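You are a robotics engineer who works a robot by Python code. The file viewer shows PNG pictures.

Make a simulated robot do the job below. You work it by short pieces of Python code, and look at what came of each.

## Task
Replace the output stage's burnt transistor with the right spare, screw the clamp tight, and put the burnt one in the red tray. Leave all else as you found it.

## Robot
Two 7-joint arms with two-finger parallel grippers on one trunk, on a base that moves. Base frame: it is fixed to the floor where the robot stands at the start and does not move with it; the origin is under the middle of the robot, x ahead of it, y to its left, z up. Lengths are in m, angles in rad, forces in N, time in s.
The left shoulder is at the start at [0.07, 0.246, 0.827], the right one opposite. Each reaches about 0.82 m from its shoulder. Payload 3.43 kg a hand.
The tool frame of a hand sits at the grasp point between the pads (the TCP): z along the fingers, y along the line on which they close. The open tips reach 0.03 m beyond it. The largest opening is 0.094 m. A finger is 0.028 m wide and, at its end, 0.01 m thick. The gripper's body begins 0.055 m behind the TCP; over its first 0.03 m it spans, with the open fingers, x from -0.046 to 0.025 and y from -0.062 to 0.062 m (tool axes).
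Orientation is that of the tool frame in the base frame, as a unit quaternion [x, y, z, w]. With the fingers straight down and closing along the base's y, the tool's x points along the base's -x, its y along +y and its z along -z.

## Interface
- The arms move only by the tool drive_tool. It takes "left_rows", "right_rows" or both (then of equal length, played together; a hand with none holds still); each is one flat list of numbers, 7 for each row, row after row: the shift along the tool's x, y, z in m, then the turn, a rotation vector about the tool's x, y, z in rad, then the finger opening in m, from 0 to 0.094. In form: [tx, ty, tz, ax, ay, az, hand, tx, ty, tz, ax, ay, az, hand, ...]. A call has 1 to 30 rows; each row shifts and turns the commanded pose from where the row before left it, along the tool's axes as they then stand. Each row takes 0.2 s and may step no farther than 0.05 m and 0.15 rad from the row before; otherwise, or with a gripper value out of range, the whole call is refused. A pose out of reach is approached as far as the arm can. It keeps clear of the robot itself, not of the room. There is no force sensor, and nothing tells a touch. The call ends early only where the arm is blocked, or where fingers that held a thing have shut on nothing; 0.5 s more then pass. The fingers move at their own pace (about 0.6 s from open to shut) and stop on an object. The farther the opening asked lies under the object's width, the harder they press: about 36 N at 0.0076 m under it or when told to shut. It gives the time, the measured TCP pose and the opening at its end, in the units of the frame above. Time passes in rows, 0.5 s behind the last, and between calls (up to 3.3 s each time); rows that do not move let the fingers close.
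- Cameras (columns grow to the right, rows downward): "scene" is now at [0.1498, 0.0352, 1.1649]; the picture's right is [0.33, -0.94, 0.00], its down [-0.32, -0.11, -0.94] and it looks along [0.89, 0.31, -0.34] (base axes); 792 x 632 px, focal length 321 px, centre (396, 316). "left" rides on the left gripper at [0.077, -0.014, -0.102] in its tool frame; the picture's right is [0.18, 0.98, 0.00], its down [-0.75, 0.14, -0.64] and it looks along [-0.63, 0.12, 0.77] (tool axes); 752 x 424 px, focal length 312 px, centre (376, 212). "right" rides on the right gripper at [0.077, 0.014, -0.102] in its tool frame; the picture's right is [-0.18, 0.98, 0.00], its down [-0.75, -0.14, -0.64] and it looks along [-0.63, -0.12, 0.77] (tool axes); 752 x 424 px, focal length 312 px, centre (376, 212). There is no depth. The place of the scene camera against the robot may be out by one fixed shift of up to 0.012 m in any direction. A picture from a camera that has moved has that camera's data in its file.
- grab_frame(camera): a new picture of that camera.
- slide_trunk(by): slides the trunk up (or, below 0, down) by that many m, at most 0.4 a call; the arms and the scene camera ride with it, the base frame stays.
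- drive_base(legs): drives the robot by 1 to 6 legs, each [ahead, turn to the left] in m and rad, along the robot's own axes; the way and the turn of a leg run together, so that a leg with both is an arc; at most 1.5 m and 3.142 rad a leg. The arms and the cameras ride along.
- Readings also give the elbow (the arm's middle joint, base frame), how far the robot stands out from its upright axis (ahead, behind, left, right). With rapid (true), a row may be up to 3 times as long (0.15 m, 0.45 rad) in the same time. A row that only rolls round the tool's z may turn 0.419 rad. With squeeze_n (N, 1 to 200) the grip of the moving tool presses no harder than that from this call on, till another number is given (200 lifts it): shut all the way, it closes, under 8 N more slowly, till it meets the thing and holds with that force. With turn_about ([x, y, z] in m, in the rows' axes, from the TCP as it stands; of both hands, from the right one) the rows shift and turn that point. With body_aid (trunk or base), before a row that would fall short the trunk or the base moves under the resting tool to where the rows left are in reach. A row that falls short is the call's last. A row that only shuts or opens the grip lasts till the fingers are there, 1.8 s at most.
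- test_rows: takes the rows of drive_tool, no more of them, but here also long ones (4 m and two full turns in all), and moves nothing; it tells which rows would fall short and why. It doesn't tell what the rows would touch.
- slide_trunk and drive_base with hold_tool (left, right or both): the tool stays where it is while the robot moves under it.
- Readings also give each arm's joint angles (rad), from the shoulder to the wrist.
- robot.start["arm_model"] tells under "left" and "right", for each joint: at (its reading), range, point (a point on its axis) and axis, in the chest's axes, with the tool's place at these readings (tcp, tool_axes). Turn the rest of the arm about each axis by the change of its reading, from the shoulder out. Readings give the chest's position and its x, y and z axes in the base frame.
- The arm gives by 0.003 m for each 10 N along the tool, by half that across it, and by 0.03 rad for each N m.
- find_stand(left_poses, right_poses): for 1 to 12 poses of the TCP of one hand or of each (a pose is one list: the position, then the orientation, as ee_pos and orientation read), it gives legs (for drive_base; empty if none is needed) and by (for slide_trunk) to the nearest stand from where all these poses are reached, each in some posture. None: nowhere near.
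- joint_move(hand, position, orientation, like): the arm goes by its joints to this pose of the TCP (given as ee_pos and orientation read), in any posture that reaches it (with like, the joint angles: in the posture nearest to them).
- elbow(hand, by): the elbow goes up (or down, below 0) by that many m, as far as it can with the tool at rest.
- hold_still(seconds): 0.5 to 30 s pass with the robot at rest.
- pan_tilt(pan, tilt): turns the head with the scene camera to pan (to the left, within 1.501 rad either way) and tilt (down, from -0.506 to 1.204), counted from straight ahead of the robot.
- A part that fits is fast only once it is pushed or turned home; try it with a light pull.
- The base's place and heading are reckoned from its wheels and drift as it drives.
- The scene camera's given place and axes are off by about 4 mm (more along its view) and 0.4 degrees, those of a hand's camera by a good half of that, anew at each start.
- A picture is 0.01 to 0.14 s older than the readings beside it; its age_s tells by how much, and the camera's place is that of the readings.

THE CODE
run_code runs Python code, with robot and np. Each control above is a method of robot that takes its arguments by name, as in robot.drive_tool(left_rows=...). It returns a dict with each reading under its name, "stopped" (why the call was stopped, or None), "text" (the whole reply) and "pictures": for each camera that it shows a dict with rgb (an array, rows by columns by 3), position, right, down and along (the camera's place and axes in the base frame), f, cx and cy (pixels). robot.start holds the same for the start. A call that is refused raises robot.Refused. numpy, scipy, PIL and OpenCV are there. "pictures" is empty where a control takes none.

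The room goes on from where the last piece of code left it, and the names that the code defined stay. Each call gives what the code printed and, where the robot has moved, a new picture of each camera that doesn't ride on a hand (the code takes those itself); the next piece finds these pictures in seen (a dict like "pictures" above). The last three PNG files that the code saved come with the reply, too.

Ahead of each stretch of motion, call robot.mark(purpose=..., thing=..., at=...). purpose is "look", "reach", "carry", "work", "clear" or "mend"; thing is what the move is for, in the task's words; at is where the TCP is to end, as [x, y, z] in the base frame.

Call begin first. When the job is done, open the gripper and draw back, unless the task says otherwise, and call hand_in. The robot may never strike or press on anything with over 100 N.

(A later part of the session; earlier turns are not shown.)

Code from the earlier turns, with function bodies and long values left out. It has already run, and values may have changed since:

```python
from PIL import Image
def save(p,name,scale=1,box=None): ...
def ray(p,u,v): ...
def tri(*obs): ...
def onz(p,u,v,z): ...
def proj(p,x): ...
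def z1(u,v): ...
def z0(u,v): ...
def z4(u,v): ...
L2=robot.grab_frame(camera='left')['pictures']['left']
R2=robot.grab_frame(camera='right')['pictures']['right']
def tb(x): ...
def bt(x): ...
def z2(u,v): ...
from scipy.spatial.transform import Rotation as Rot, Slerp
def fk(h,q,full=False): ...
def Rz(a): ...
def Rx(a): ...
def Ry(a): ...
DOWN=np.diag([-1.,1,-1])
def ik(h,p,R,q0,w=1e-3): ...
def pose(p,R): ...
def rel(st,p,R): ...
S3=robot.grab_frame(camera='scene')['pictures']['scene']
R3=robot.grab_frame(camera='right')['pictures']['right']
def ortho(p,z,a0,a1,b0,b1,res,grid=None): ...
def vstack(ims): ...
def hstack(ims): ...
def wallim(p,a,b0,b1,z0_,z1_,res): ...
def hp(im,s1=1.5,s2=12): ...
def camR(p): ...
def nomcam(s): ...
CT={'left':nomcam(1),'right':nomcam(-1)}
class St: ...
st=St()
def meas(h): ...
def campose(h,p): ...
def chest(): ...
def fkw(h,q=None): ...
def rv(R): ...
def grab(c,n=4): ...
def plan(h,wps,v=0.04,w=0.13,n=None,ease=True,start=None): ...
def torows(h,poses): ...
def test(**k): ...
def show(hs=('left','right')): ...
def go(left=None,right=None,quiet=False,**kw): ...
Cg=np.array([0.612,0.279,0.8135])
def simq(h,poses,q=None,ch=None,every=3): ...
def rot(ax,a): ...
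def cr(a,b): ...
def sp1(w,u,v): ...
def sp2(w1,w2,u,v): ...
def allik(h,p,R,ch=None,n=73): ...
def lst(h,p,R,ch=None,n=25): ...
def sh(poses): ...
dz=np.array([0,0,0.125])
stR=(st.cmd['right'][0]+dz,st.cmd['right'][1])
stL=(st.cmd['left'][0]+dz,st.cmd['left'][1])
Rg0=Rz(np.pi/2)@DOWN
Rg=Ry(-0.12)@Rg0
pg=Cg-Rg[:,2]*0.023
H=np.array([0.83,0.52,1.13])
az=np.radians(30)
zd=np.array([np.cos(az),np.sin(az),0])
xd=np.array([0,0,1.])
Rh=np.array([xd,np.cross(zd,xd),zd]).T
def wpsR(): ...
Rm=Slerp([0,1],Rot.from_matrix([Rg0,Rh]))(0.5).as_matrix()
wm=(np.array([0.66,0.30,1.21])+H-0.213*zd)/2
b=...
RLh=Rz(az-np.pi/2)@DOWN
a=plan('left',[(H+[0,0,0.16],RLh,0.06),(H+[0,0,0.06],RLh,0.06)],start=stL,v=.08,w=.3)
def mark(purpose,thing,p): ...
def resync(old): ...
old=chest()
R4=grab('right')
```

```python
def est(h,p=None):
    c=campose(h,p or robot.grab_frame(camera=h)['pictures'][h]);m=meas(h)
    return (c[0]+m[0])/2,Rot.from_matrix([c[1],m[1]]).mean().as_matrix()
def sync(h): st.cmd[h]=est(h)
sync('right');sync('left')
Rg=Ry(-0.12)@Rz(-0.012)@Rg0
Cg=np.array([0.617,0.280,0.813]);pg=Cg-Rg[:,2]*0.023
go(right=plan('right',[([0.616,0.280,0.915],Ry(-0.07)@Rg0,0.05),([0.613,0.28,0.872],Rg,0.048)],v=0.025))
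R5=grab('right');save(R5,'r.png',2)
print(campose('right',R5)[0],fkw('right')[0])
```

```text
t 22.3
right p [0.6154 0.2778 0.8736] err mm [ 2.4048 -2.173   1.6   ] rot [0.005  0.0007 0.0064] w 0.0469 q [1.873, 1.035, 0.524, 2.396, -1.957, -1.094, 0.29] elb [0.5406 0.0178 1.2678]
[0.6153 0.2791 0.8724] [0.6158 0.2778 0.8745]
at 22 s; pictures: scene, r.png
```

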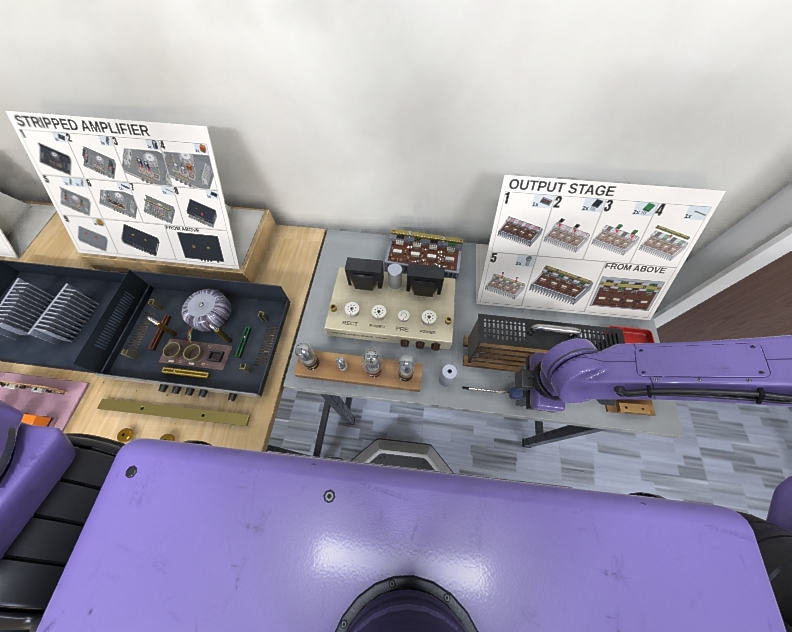

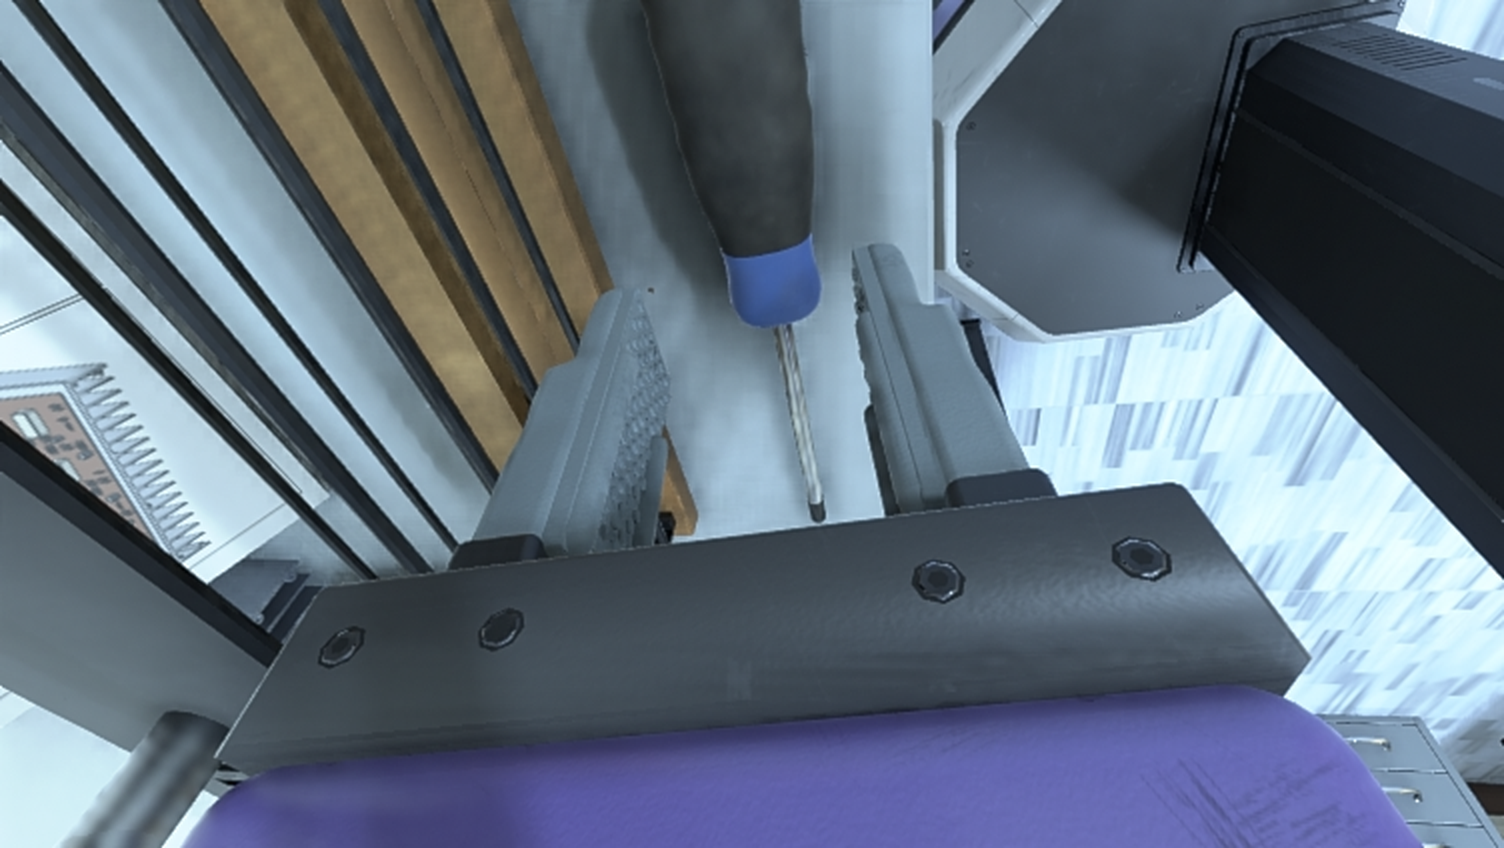

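```python
def trit(*o):
    x,e=tri(*o);return tb(x),np.round(np.array(e)*1000,2)
print('spot',trit((R4,340.7,92.2),(R5,325.6,145.1)))
print('tip',trit((R4,405.5,191),(R5,409.5,261)))
print('woodcorner',trit((R4,355.5,201),(R5,348,266.5)))
print('basecorner',trit((R4,486,153),(R5,517,171)),trit((R4,447,56),(R5,485.5,63)))
for z in (0.812,0.815):
  for (u1,v1,u2,v2) in [(361.5,127,405,117),(365,151,410,142),(337,60,405,47),(321,0,400,0)]:
    a=tb(onz(R5,u1,v1,z));b=tb(onz(R5,u2,v2,z));print(z,(a+b)/2,np.linalg.norm(a-b))
vstack([ortho(p,0.813,0.58,0.66,0.2,0.41,0.0002,0.01) for p in (R4,R5)]).save('s2.png')
```

```text
spot (array([0.6579, 0.2875, 0.8033]), array([0.42, 0.42]))
tip (array([0.6181, 0.3931, 0.8098]), array([0.23, 0.23]))
woodcorner (array([0.6699, 0.3953, 0.8114]), array([0.76, 0.76]))
basecorner (array([0.3989, 0.6886, 0.2841]), array([6.71, 6.71])) (array([0.4867, 0.4204, 0.272 ]), array([0.34, 0.34]))
0.812 [0.6178 0.2738 0.812 ] 0.024832390912930814
0.812 [0.6181 0.2889 0.812 ] 0.026986696517978515
0.812 [0.6177 0.2389 0.812 ] 0.03335927771007099
0.812 [0.6177 0.2173 0.812 ] 0.034506385419129544
0.815 [0.6173 0.2725 0.815 ] 0.024365323999208096
0.815 [0.6175 0.2873 0.815 ] 0.026479109749615433
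0.815 [0.6171 0.2382 0.815 ] 0.03273183048041446
0.815 [0.6172 0.217  0.815 ] 0.03385736249588588
at 22 s; pictures: s2.png
```

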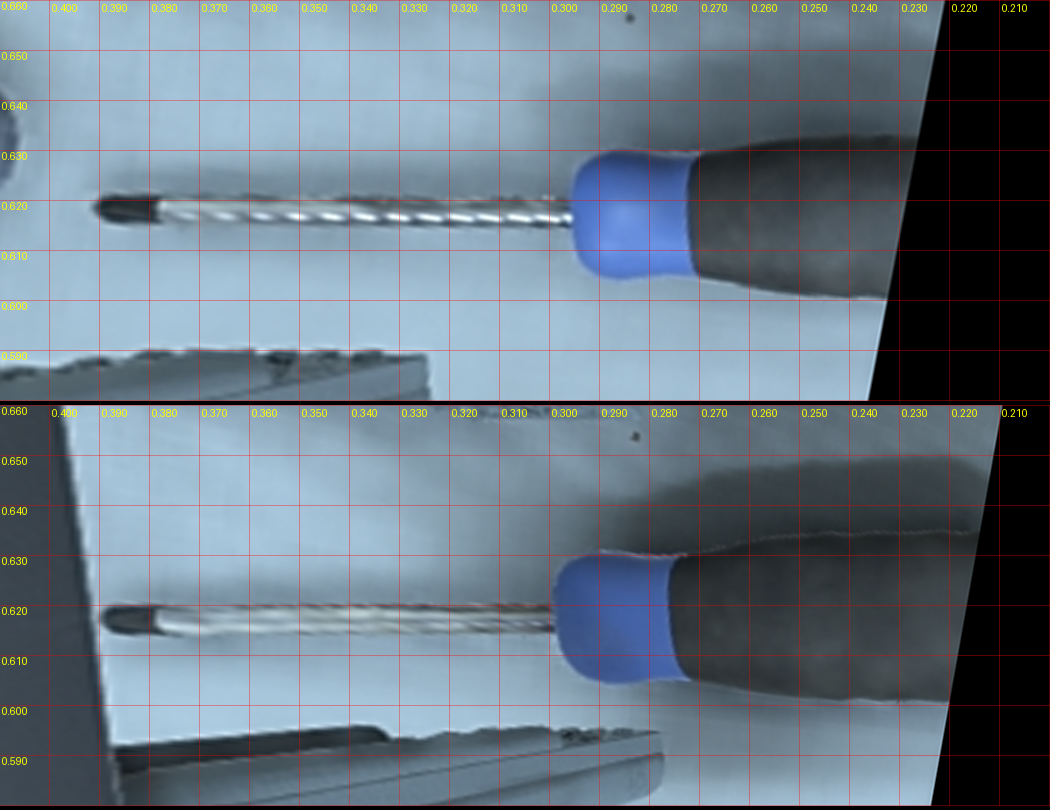

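```python
sync('right')
Rg=Ry(-0.12)@Rg0
tipc=np.array([0.618,0.275,0.808]);pg=tipc-Rg[:,2]*0.03
mark('reach','screwdriver',pg)
go(right=plan('right',[(pg,Rg,0.042)],v=0.015))
go(right=[(pg,Rg,0.0)])
R6=grab('right');save(R6,'r.png',2)
pick_sd=(est('right'),st.cmd['right'],list(st.r['right_joint angles']),chest())
```

```text
t 23.7
right p [0.6154 0.2757 0.8379] err mm [0.9989 0.7389 0.1157] rot [ 0.0007 -0.0001 -0.003 ] w 0.0408 q [1.752, 0.97, 0.534, 2.311, -2.066, -1.028, 0.337] elb [0.5579 0.0293 1.2549]
t 24.3
right p [0.6158 0.2756 0.8379] err mm [1.3439 0.634  0.1157] rot [ 0.0007 -0.0001 -0.003 ] w 0.0272 q [1.754, 0.97, 0.534, 2.311, -2.066, -1.028, 0.337] elb [0.5579 0.0293 1.2549]
at 24 s; pictures: scene, r.png
```

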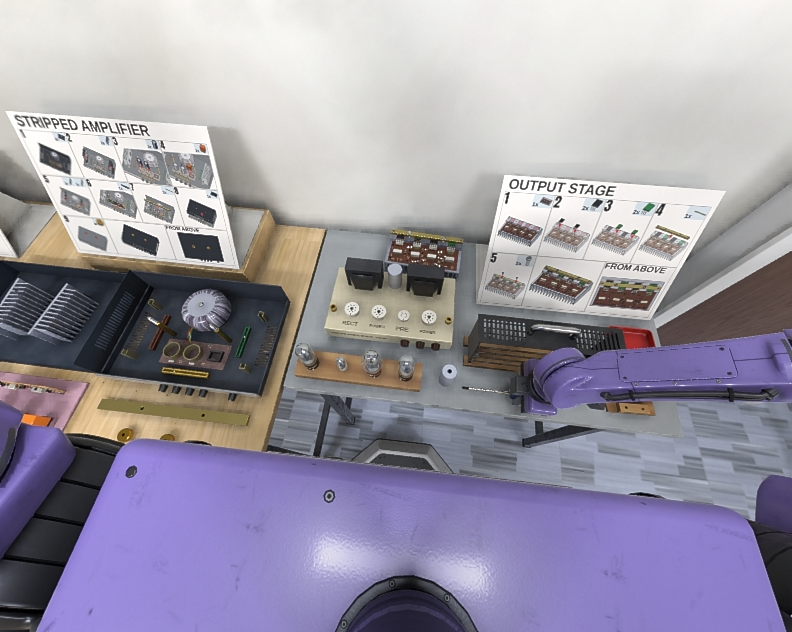

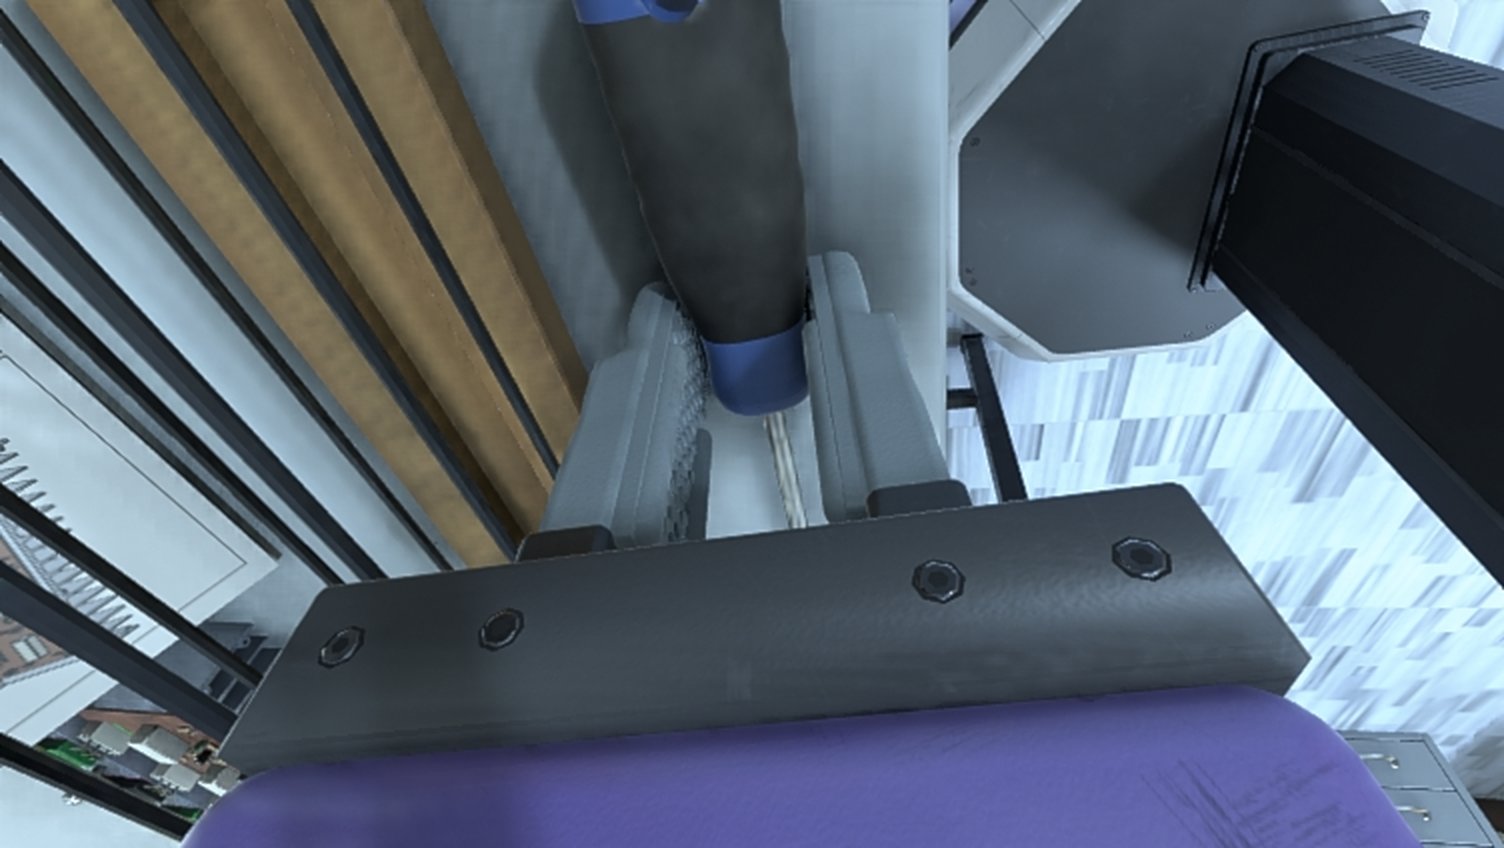

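```python
H=np.array([0.83,0.53,1.13]);az=np.radians(30);zd=np.array([np.cos(az),np.sin(az),0])
xd=np.array([0,0,1.]);Rh=np.array([xd,np.cross(zd,xd),zd]).T@Ry(-0.045)
print(Rh@[0.999,0,-0.045])
Rm=Slerp([0,1],Rot.from_matrix([Rg0,Rh]))(0.5).as_matrix()
wm=(np.array([0.665,0.30,1.24])+H-0.213*zd)/2
pH=H-0.023*Rh[:,2]
wpsb=[([0.613,0.277,0.895],Ry(-0.10)@Rg0,0),([0.628,0.28,0.965],Rg0,0),([0.665,0.30,1.04],Rg0,0),(wm+0.19*Rm[:,2],Rm,0),(pH,Rh,0)]
b=plan('right',wpsb,v=0.035,w=0.14)
RLh=Rz(az-np.pi/2)@DOWN
a=plan('left',[(H+[0,0,0.175],RLh,0.055)],n=len(b))
for p,R,_ in b[::2]: print(p,p+R@[-0.118,0,0.028],p+R@[0.09,0,0.019])
print(len(b));test(right=b,left=a)
```

```text
[-0. -0.  1.]
[0.6135 0.2756 0.8549] [0.6167 0.3936 0.8271] [0.6157 0.1856 0.836 ]
[0.6162 0.2779 0.9225] [0.6179 0.3959 0.8946] [0.6173 0.1879 0.9035]
[0.6364 0.2837 0.99  ] [0.6364 0.4017 0.962 ] [0.6364 0.1937 0.971 ]
[0.6676 0.3012 1.0409] [0.6662 0.4189 1.0119] [0.6694 0.211  1.0227]
[0.7028 0.3122 1.0484] [0.6865 0.4247 1.0061] [0.7232 0.2228 1.0413]
[0.7414 0.3211 1.0523] [0.714  0.4245 0.9952] [0.7778 0.2369 1.0589]
[0.7753 0.3305 1.0551] [0.7414 0.4218 0.9828] [0.8238 0.2556 1.0772]
[0.7964 0.3431 1.0594] [0.761  0.4199 0.9725] [0.8522 0.2808 1.0977]
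[0.802  0.3626 1.0677] [0.7703 0.4238 0.9679] [0.8598 0.3154 1.1215]
[0.8056 0.3934 1.0804] [0.7825 0.4389 0.9704] [0.8599 0.3626 1.148 ]
[0.8082 0.4334 1.0967] [0.798  0.4644 0.9798] [0.8538 0.4191 1.1753]
[0.8097 0.4802 1.1156] [0.8158 0.4989 0.9959] [0.8421 0.4815 1.2017]
[0.8101 0.5185 1.131 ] [0.8297 0.5298 1.0119] [0.83   0.53   1.2201]
25
every row is in reach
at 24 s; pictures: scene
```

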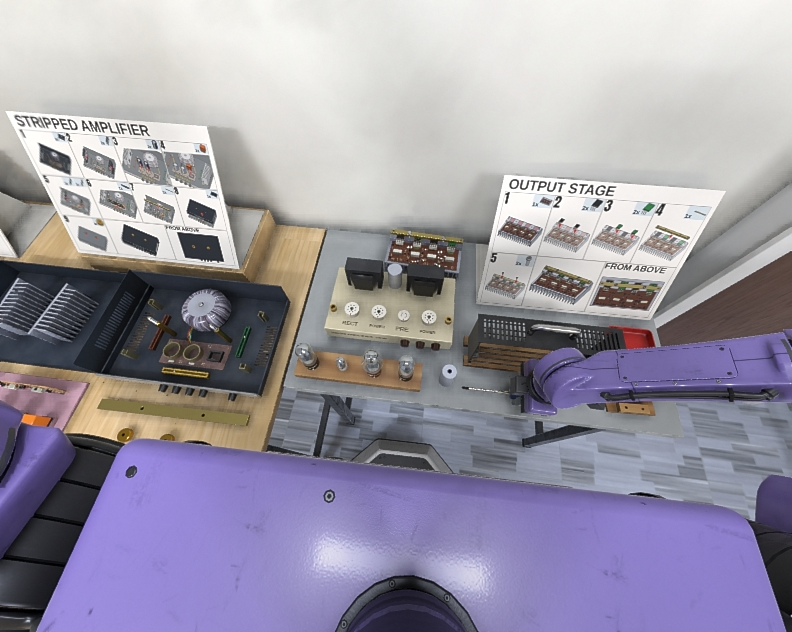

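```python
mark('carry','screwdriver',pH)
go(right=b,left=a)
R7=grab('right');L7=grab('left');S7=grab('scene')
save(R7,'r.png',2);save(L7,'l.png',2)
print(est('right')[0],est('left')[0])
save(S7,'s.png',4,(280,0,560,260))
```

```text
t 30.4
left p [0.8302 0.5314 1.3059] err mm [0.1631 1.3954 0.9   ] rot [ 0.003  -0.0033  0.0017] w 0.0561 q [2.623, -0.192, 0.466, 1.065, 0.51, -1.857, 0.024] elb [0.5311 0.6838 1.4766]
right p [0.8095 0.5189 1.1322] err mm [-0.6112  0.3859  1.1653] rot [-0.0025  0.0041 -0.0069] w 0.0269 q [2.241, 0.192, 0.642, 2.217, -2.854, -1.47, -0.145] elb [0.6169 0.2252 1.4119]
[0.8091 0.5191 1.1318] [0.8293 0.5313 1.3059]
at 30 s; pictures: scene, r.png, l.png, s.png
```

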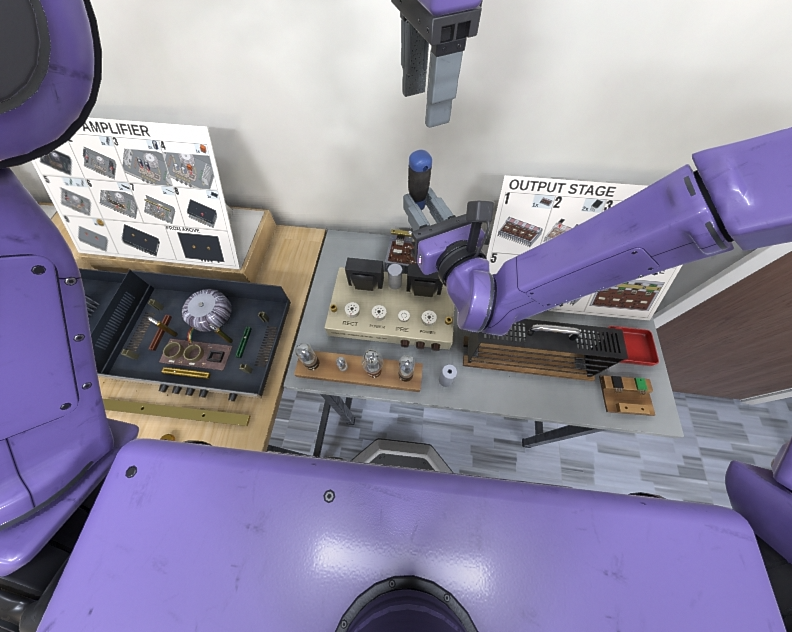

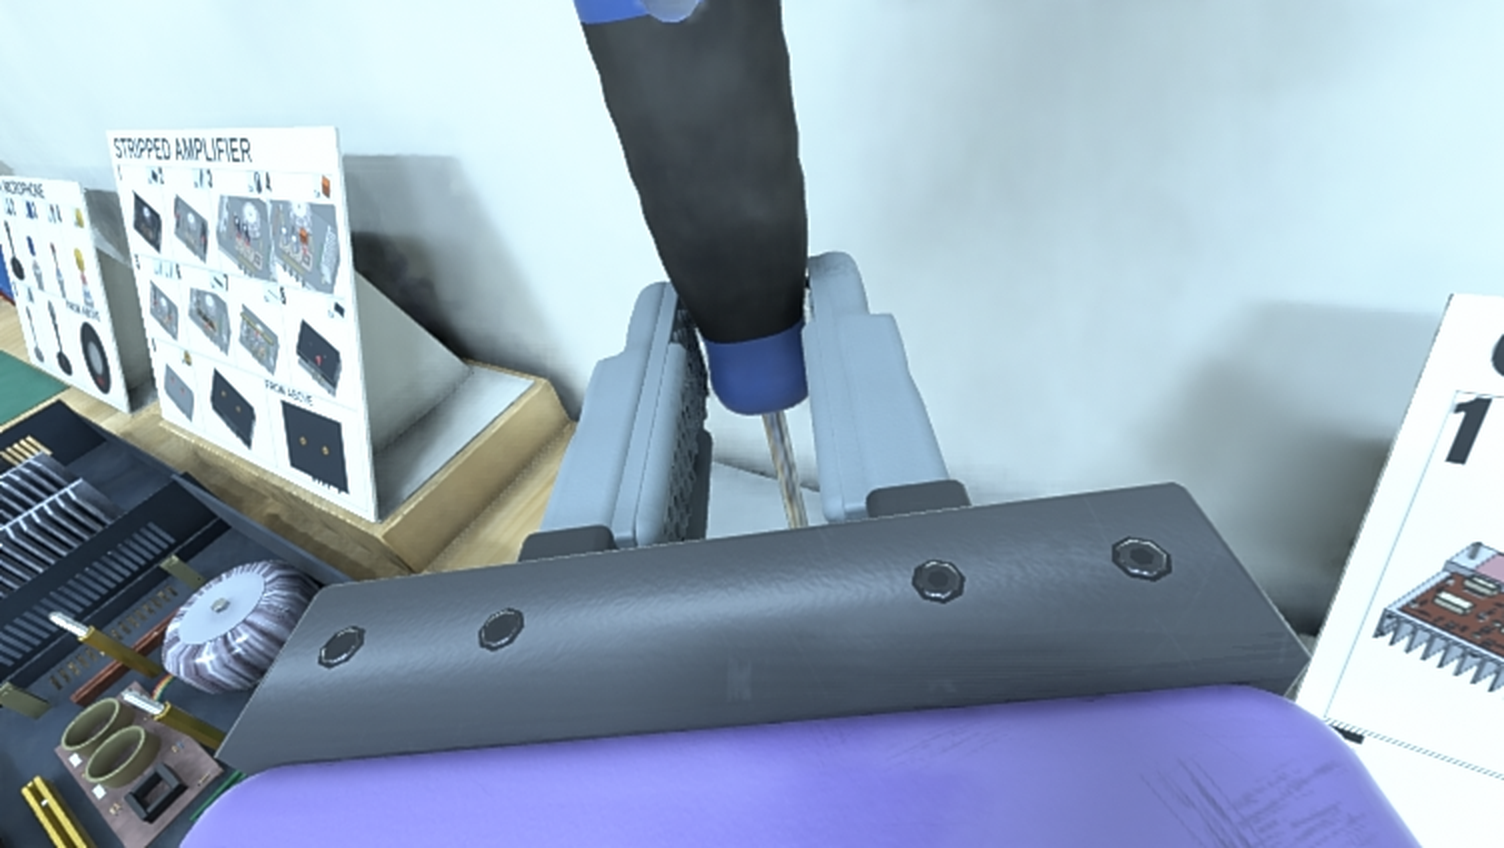

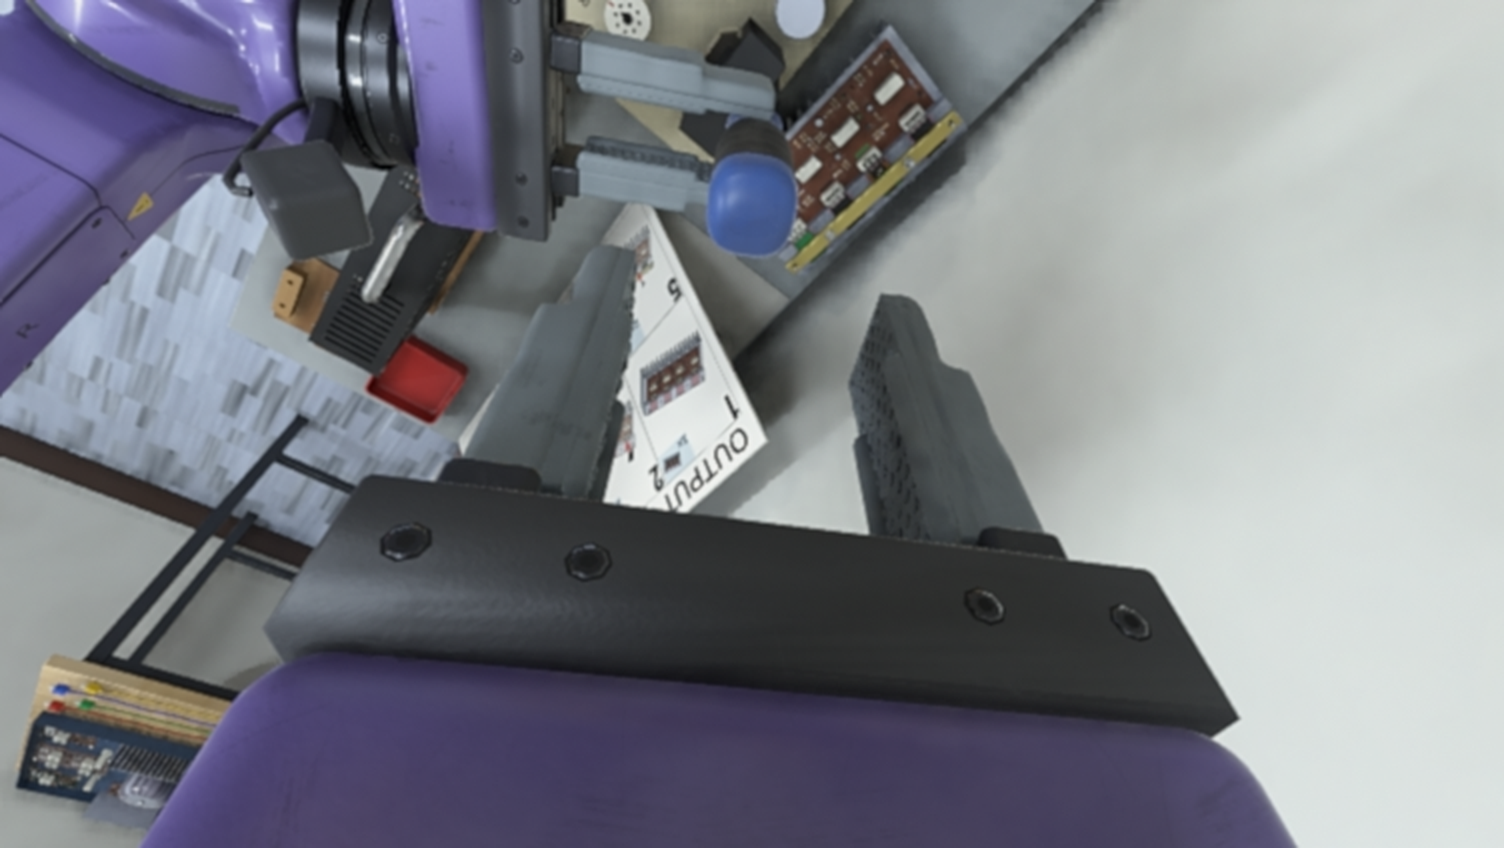

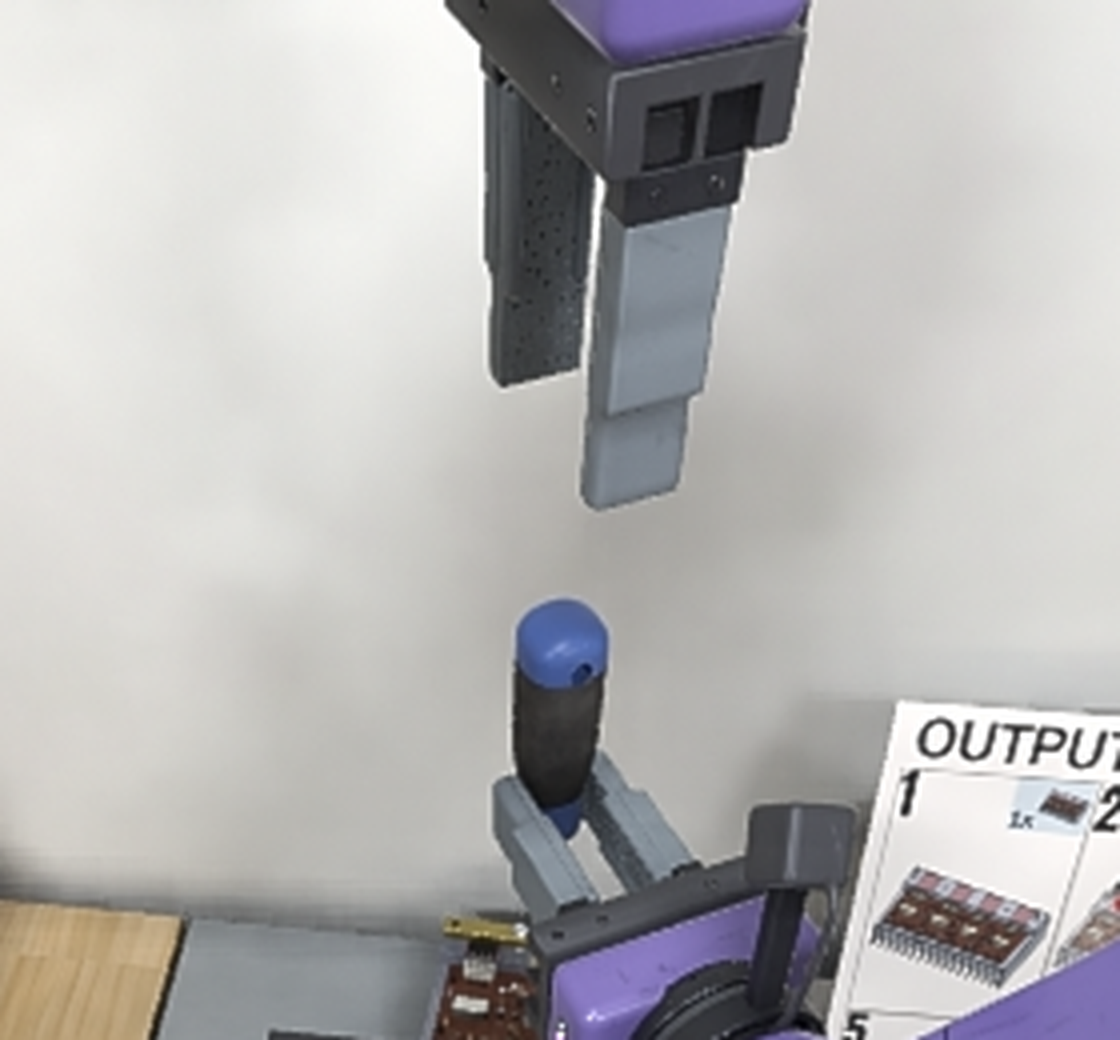

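```python
def toolray(h,u,v):
    o,M=CT[h];d=M@np.array([(u-376)/312.2,(v-212)/312.2,1]);return o,d/np.linalg.norm(d)
def toolplane(h,u,v,ax,val):
    o,d=toolray(h,u,v);return o+d*(val-o[ax])/d[ax]
def toolproj(h,x):
    o,M=CT[h];c=M.T@(np.array(x)-o);return np.array([376+312.2*c[0]/c[2],212+312.2*c[1]/c[2]])
print([toolplane('left',u,v,0,0) for u,v in [(353.5,102),(398,104),(376,128),(360,65),(391,66)]])
print([toolplane('right',u,v,2,z) for u,v,z in [(291,12,.020),(390,0,.020),(356,192,.023),(404,186,.023),(398,263,.026)]])
Ml=est('left');Mr=est('right')
for x in ([0,0,.023],[0.07,0,.020]): print(Ml[1].T@(Mr[0]+Mr[1]@x-Ml[0]))
# hand outline from the left camera's view of the right hand
for u,v in [(273,120),(250,118),(214,112),(246,116),(140,130),(185,122),(121,76),(163,71)]:
    o,d=ray(L7,u,v);o=Mr[1].T@(tb(o)-Mr[0]);d=Mr[1].T@tb(d);print([ (o+d*(x-o[0])/d[0]).round(3) for x in (0.022,0.1)])
print([toolplane('right',u,v,2,-0.055) for u,v in [(161,294),(590,242)]])
```

```text
[array([ 0.    , -0.0149,  0.0992]), array([0.    , 0.0154, 0.1104]), array([ 0.    , -0.    ,  0.0665]), array([ 0.   , -0.014,  0.185]), array([0.    , 0.0139, 0.2013])]
[array([ 0.0667, -0.0161,  0.02  ]), array([0.0639, 0.0167, 0.02  ]), array([-0.0115, -0.0122,  0.023 ]), array([-0.0123,  0.0116,  0.023 ]), array([-0.0717,  0.0004,  0.026 ])]
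[-0.0009 -0.0012  0.1752]
[-0.0007 -0.0005  0.1052]
[array([ 0.022,  0.046, -0.057]), array([ 0.1  ,  0.008, -0.041])]
[array([ 0.022,  0.047, -0.076]), array([ 0.1  ,  0.009, -0.054])]
[array([ 0.022,  0.047, -0.104]), array([ 0.1  ,  0.009, -0.074])]
[array([ 0.022,  0.046, -0.079]), array([ 0.1  ,  0.008, -0.056])]
[array([ 0.022,  0.074, -0.165]), array([ 0.1  ,  0.027, -0.117])]
[array([ 0.022,  0.06 , -0.128]), array([ 0.1  ,  0.018, -0.091])]
[array([ 0.022,  0.03 , -0.167]), array([ 0.1  , -0.003, -0.118])]
[array([ 0.022,  0.021, -0.136]), array([ 0.1  , -0.009, -0.096])]
[array([ 0.0217, -0.051 , -0.055 ]), array([ 0.0216,  0.0506, -0.055 ])]
at 30 s; pictures: none, as the robot has not moved
```

```python
p,R=st.cmd['left']
R=Rot.from_rotvec([-0.003,0.003,0]).as_matrix()@R
pLh=p+Ml[1]@np.array([-0.0008,-0.0004,0.1752-0.053])
mark('reach','screwdriver',pLh)
go(left=plan('left',[(pLh,R,0.048)],v=0.03))
R8=grab('right');L8=grab('left')
go(left=[(pLh,R,0.0)])
R9=grab('right');L9=grab('left');show()
hstack([vstack([Image.fromarray(p['rgb']) for p in ps]) for ps in ((R8,R9),(L8,L9))]).save('s.png')
hand_rel=(est('left'),est('right'),st.cmd['left'],st.cmd['right'],list(st.r['right_joint angles']))
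```

```text
t 32.9
left p [0.8298 0.53   1.1845] err mm [-0.5125  0.5387  1.7018] rot [ 0.0011 -0.0023  0.003 ] w 0.0468 q [2.559, -0.199, 0.45, 1.333, 0.314, -1.422, -0.14] elb [0.5421 0.6838 1.4645]
t 34.0
left p [0.8298 0.5299 1.1848] err mm [-0.5794  0.4141  2.0018] rot [ 0.0023 -0.0049  0.003 ] w 0.0303 q [2.56, -0.201, 0.45, 1.333, 0.312, -1.422, -0.138] elb [0.5422 0.6827 1.4682]
left p [0.8298 0.5299 1.1848] err mm [-0.5794  0.4141  2.0018] rot [ 0.0023 -0.0049  0.003 ] w 0.0303 q [2.56, -0.201, 0.45, 1.333, 0.312, -1.422, -0.138] elb [0.5422 0.6827 1.4682]
right p [0.8085 0.52   1.1317] err mm [-1.5609  1.4574  0.6653] rot [-0.0004 -0.0042 -0.0054] w 0.0269 q [2.241, 0.194, 0.642, 2.218, -2.855, -1.478, -0.145] elb [0.619  0.2218 1.407 ]
at 34 s; pictures: scene, s.png
```

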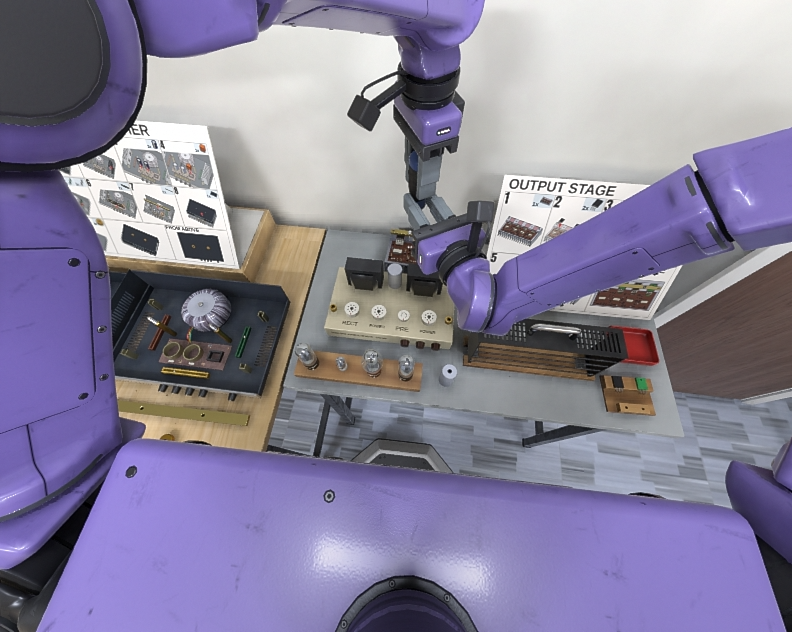

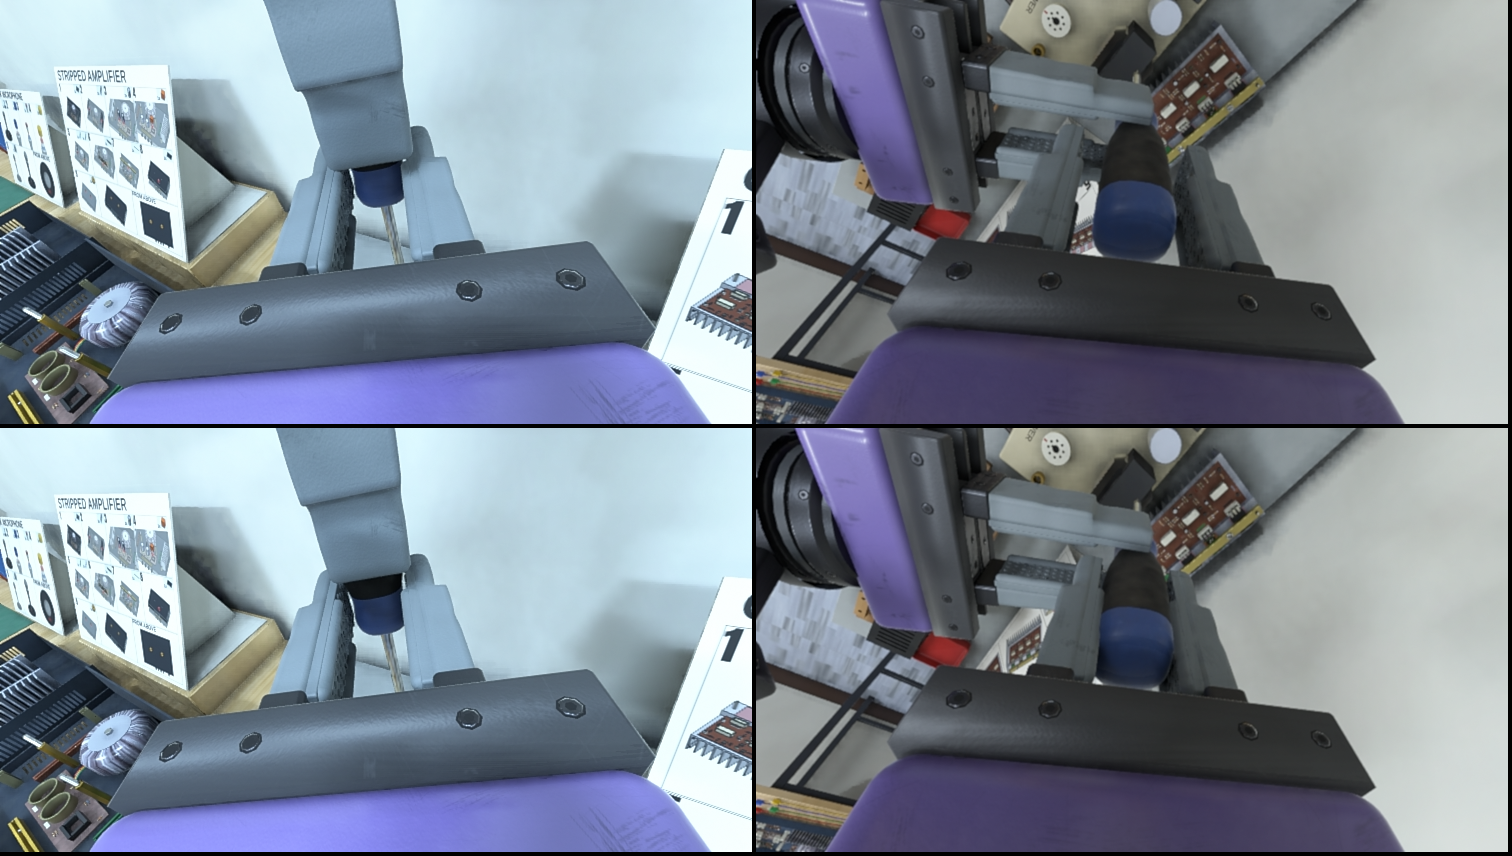

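```python
def Rpt(az,pitch):  # pointing at azimuth az, pitched down, camera on top
    z=np.array([np.cos(az)*np.cos(pitch),np.sin(az)*np.cos(pitch),-np.sin(pitch)]);x=np.array([np.cos(az)*np.sin(pitch),np.sin(az)*np.sin(pitch),np.cos(pitch)])
    return np.array([x,np.cross(z,x),z]).T
p,R=st.cmd['right']
Rv=Rpt(np.radians(25),0.08);pv=np.array([0.83,0.53,1.005])-0.02*Rv[:,2]
mark('clear','screwdriver',pv)
o=[(p,R,0.055)]
st.w['right']=0.055
b=plan('right',[(pv,Rv,0.055)],v=0.03)
test(right=o+b)
go(right=o+b)
R10=grab('right',8);L10=grab('left',8);show()
save(R10,'r.png',2);save(L10,'l.png',2)
save(R10,'s.png',12,(335,130,425,210))
```

```text
every row is in reach
t 36.2
right p [0.8124 0.5212 1.0066] err mm [ 0.5056 -0.3266  0.0017] rot [-0.001  -0.0011 -0.0005] w 0.0549 q [1.969, -0.136, 0.469, 1.983, -2.674, -1.737, 0.154] elb [0.6465 0.3138 1.3314]
left p [0.8299 0.5299 1.1845] err mm [-0.4836  0.443   1.7018] rot [ 0.0011 -0.0023  0.003 ] w 0.0303 q [2.557, -0.201, 0.449, 1.333, 0.312, -1.422, -0.14] elb [0.548  0.6851 1.4691]
right p [0.8124 0.5212 1.0066] err mm [ 0.5056 -0.3266  0.0017] rot [-0.001  -0.0011 -0.0005] w 0.0549 q [1.969, -0.136, 0.469, 1.983, -2.674, -1.737, 0.154] elb [0.6465 0.3138 1.3314]
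at 36 s; pictures: scene, r.png, l.png, s.png
```

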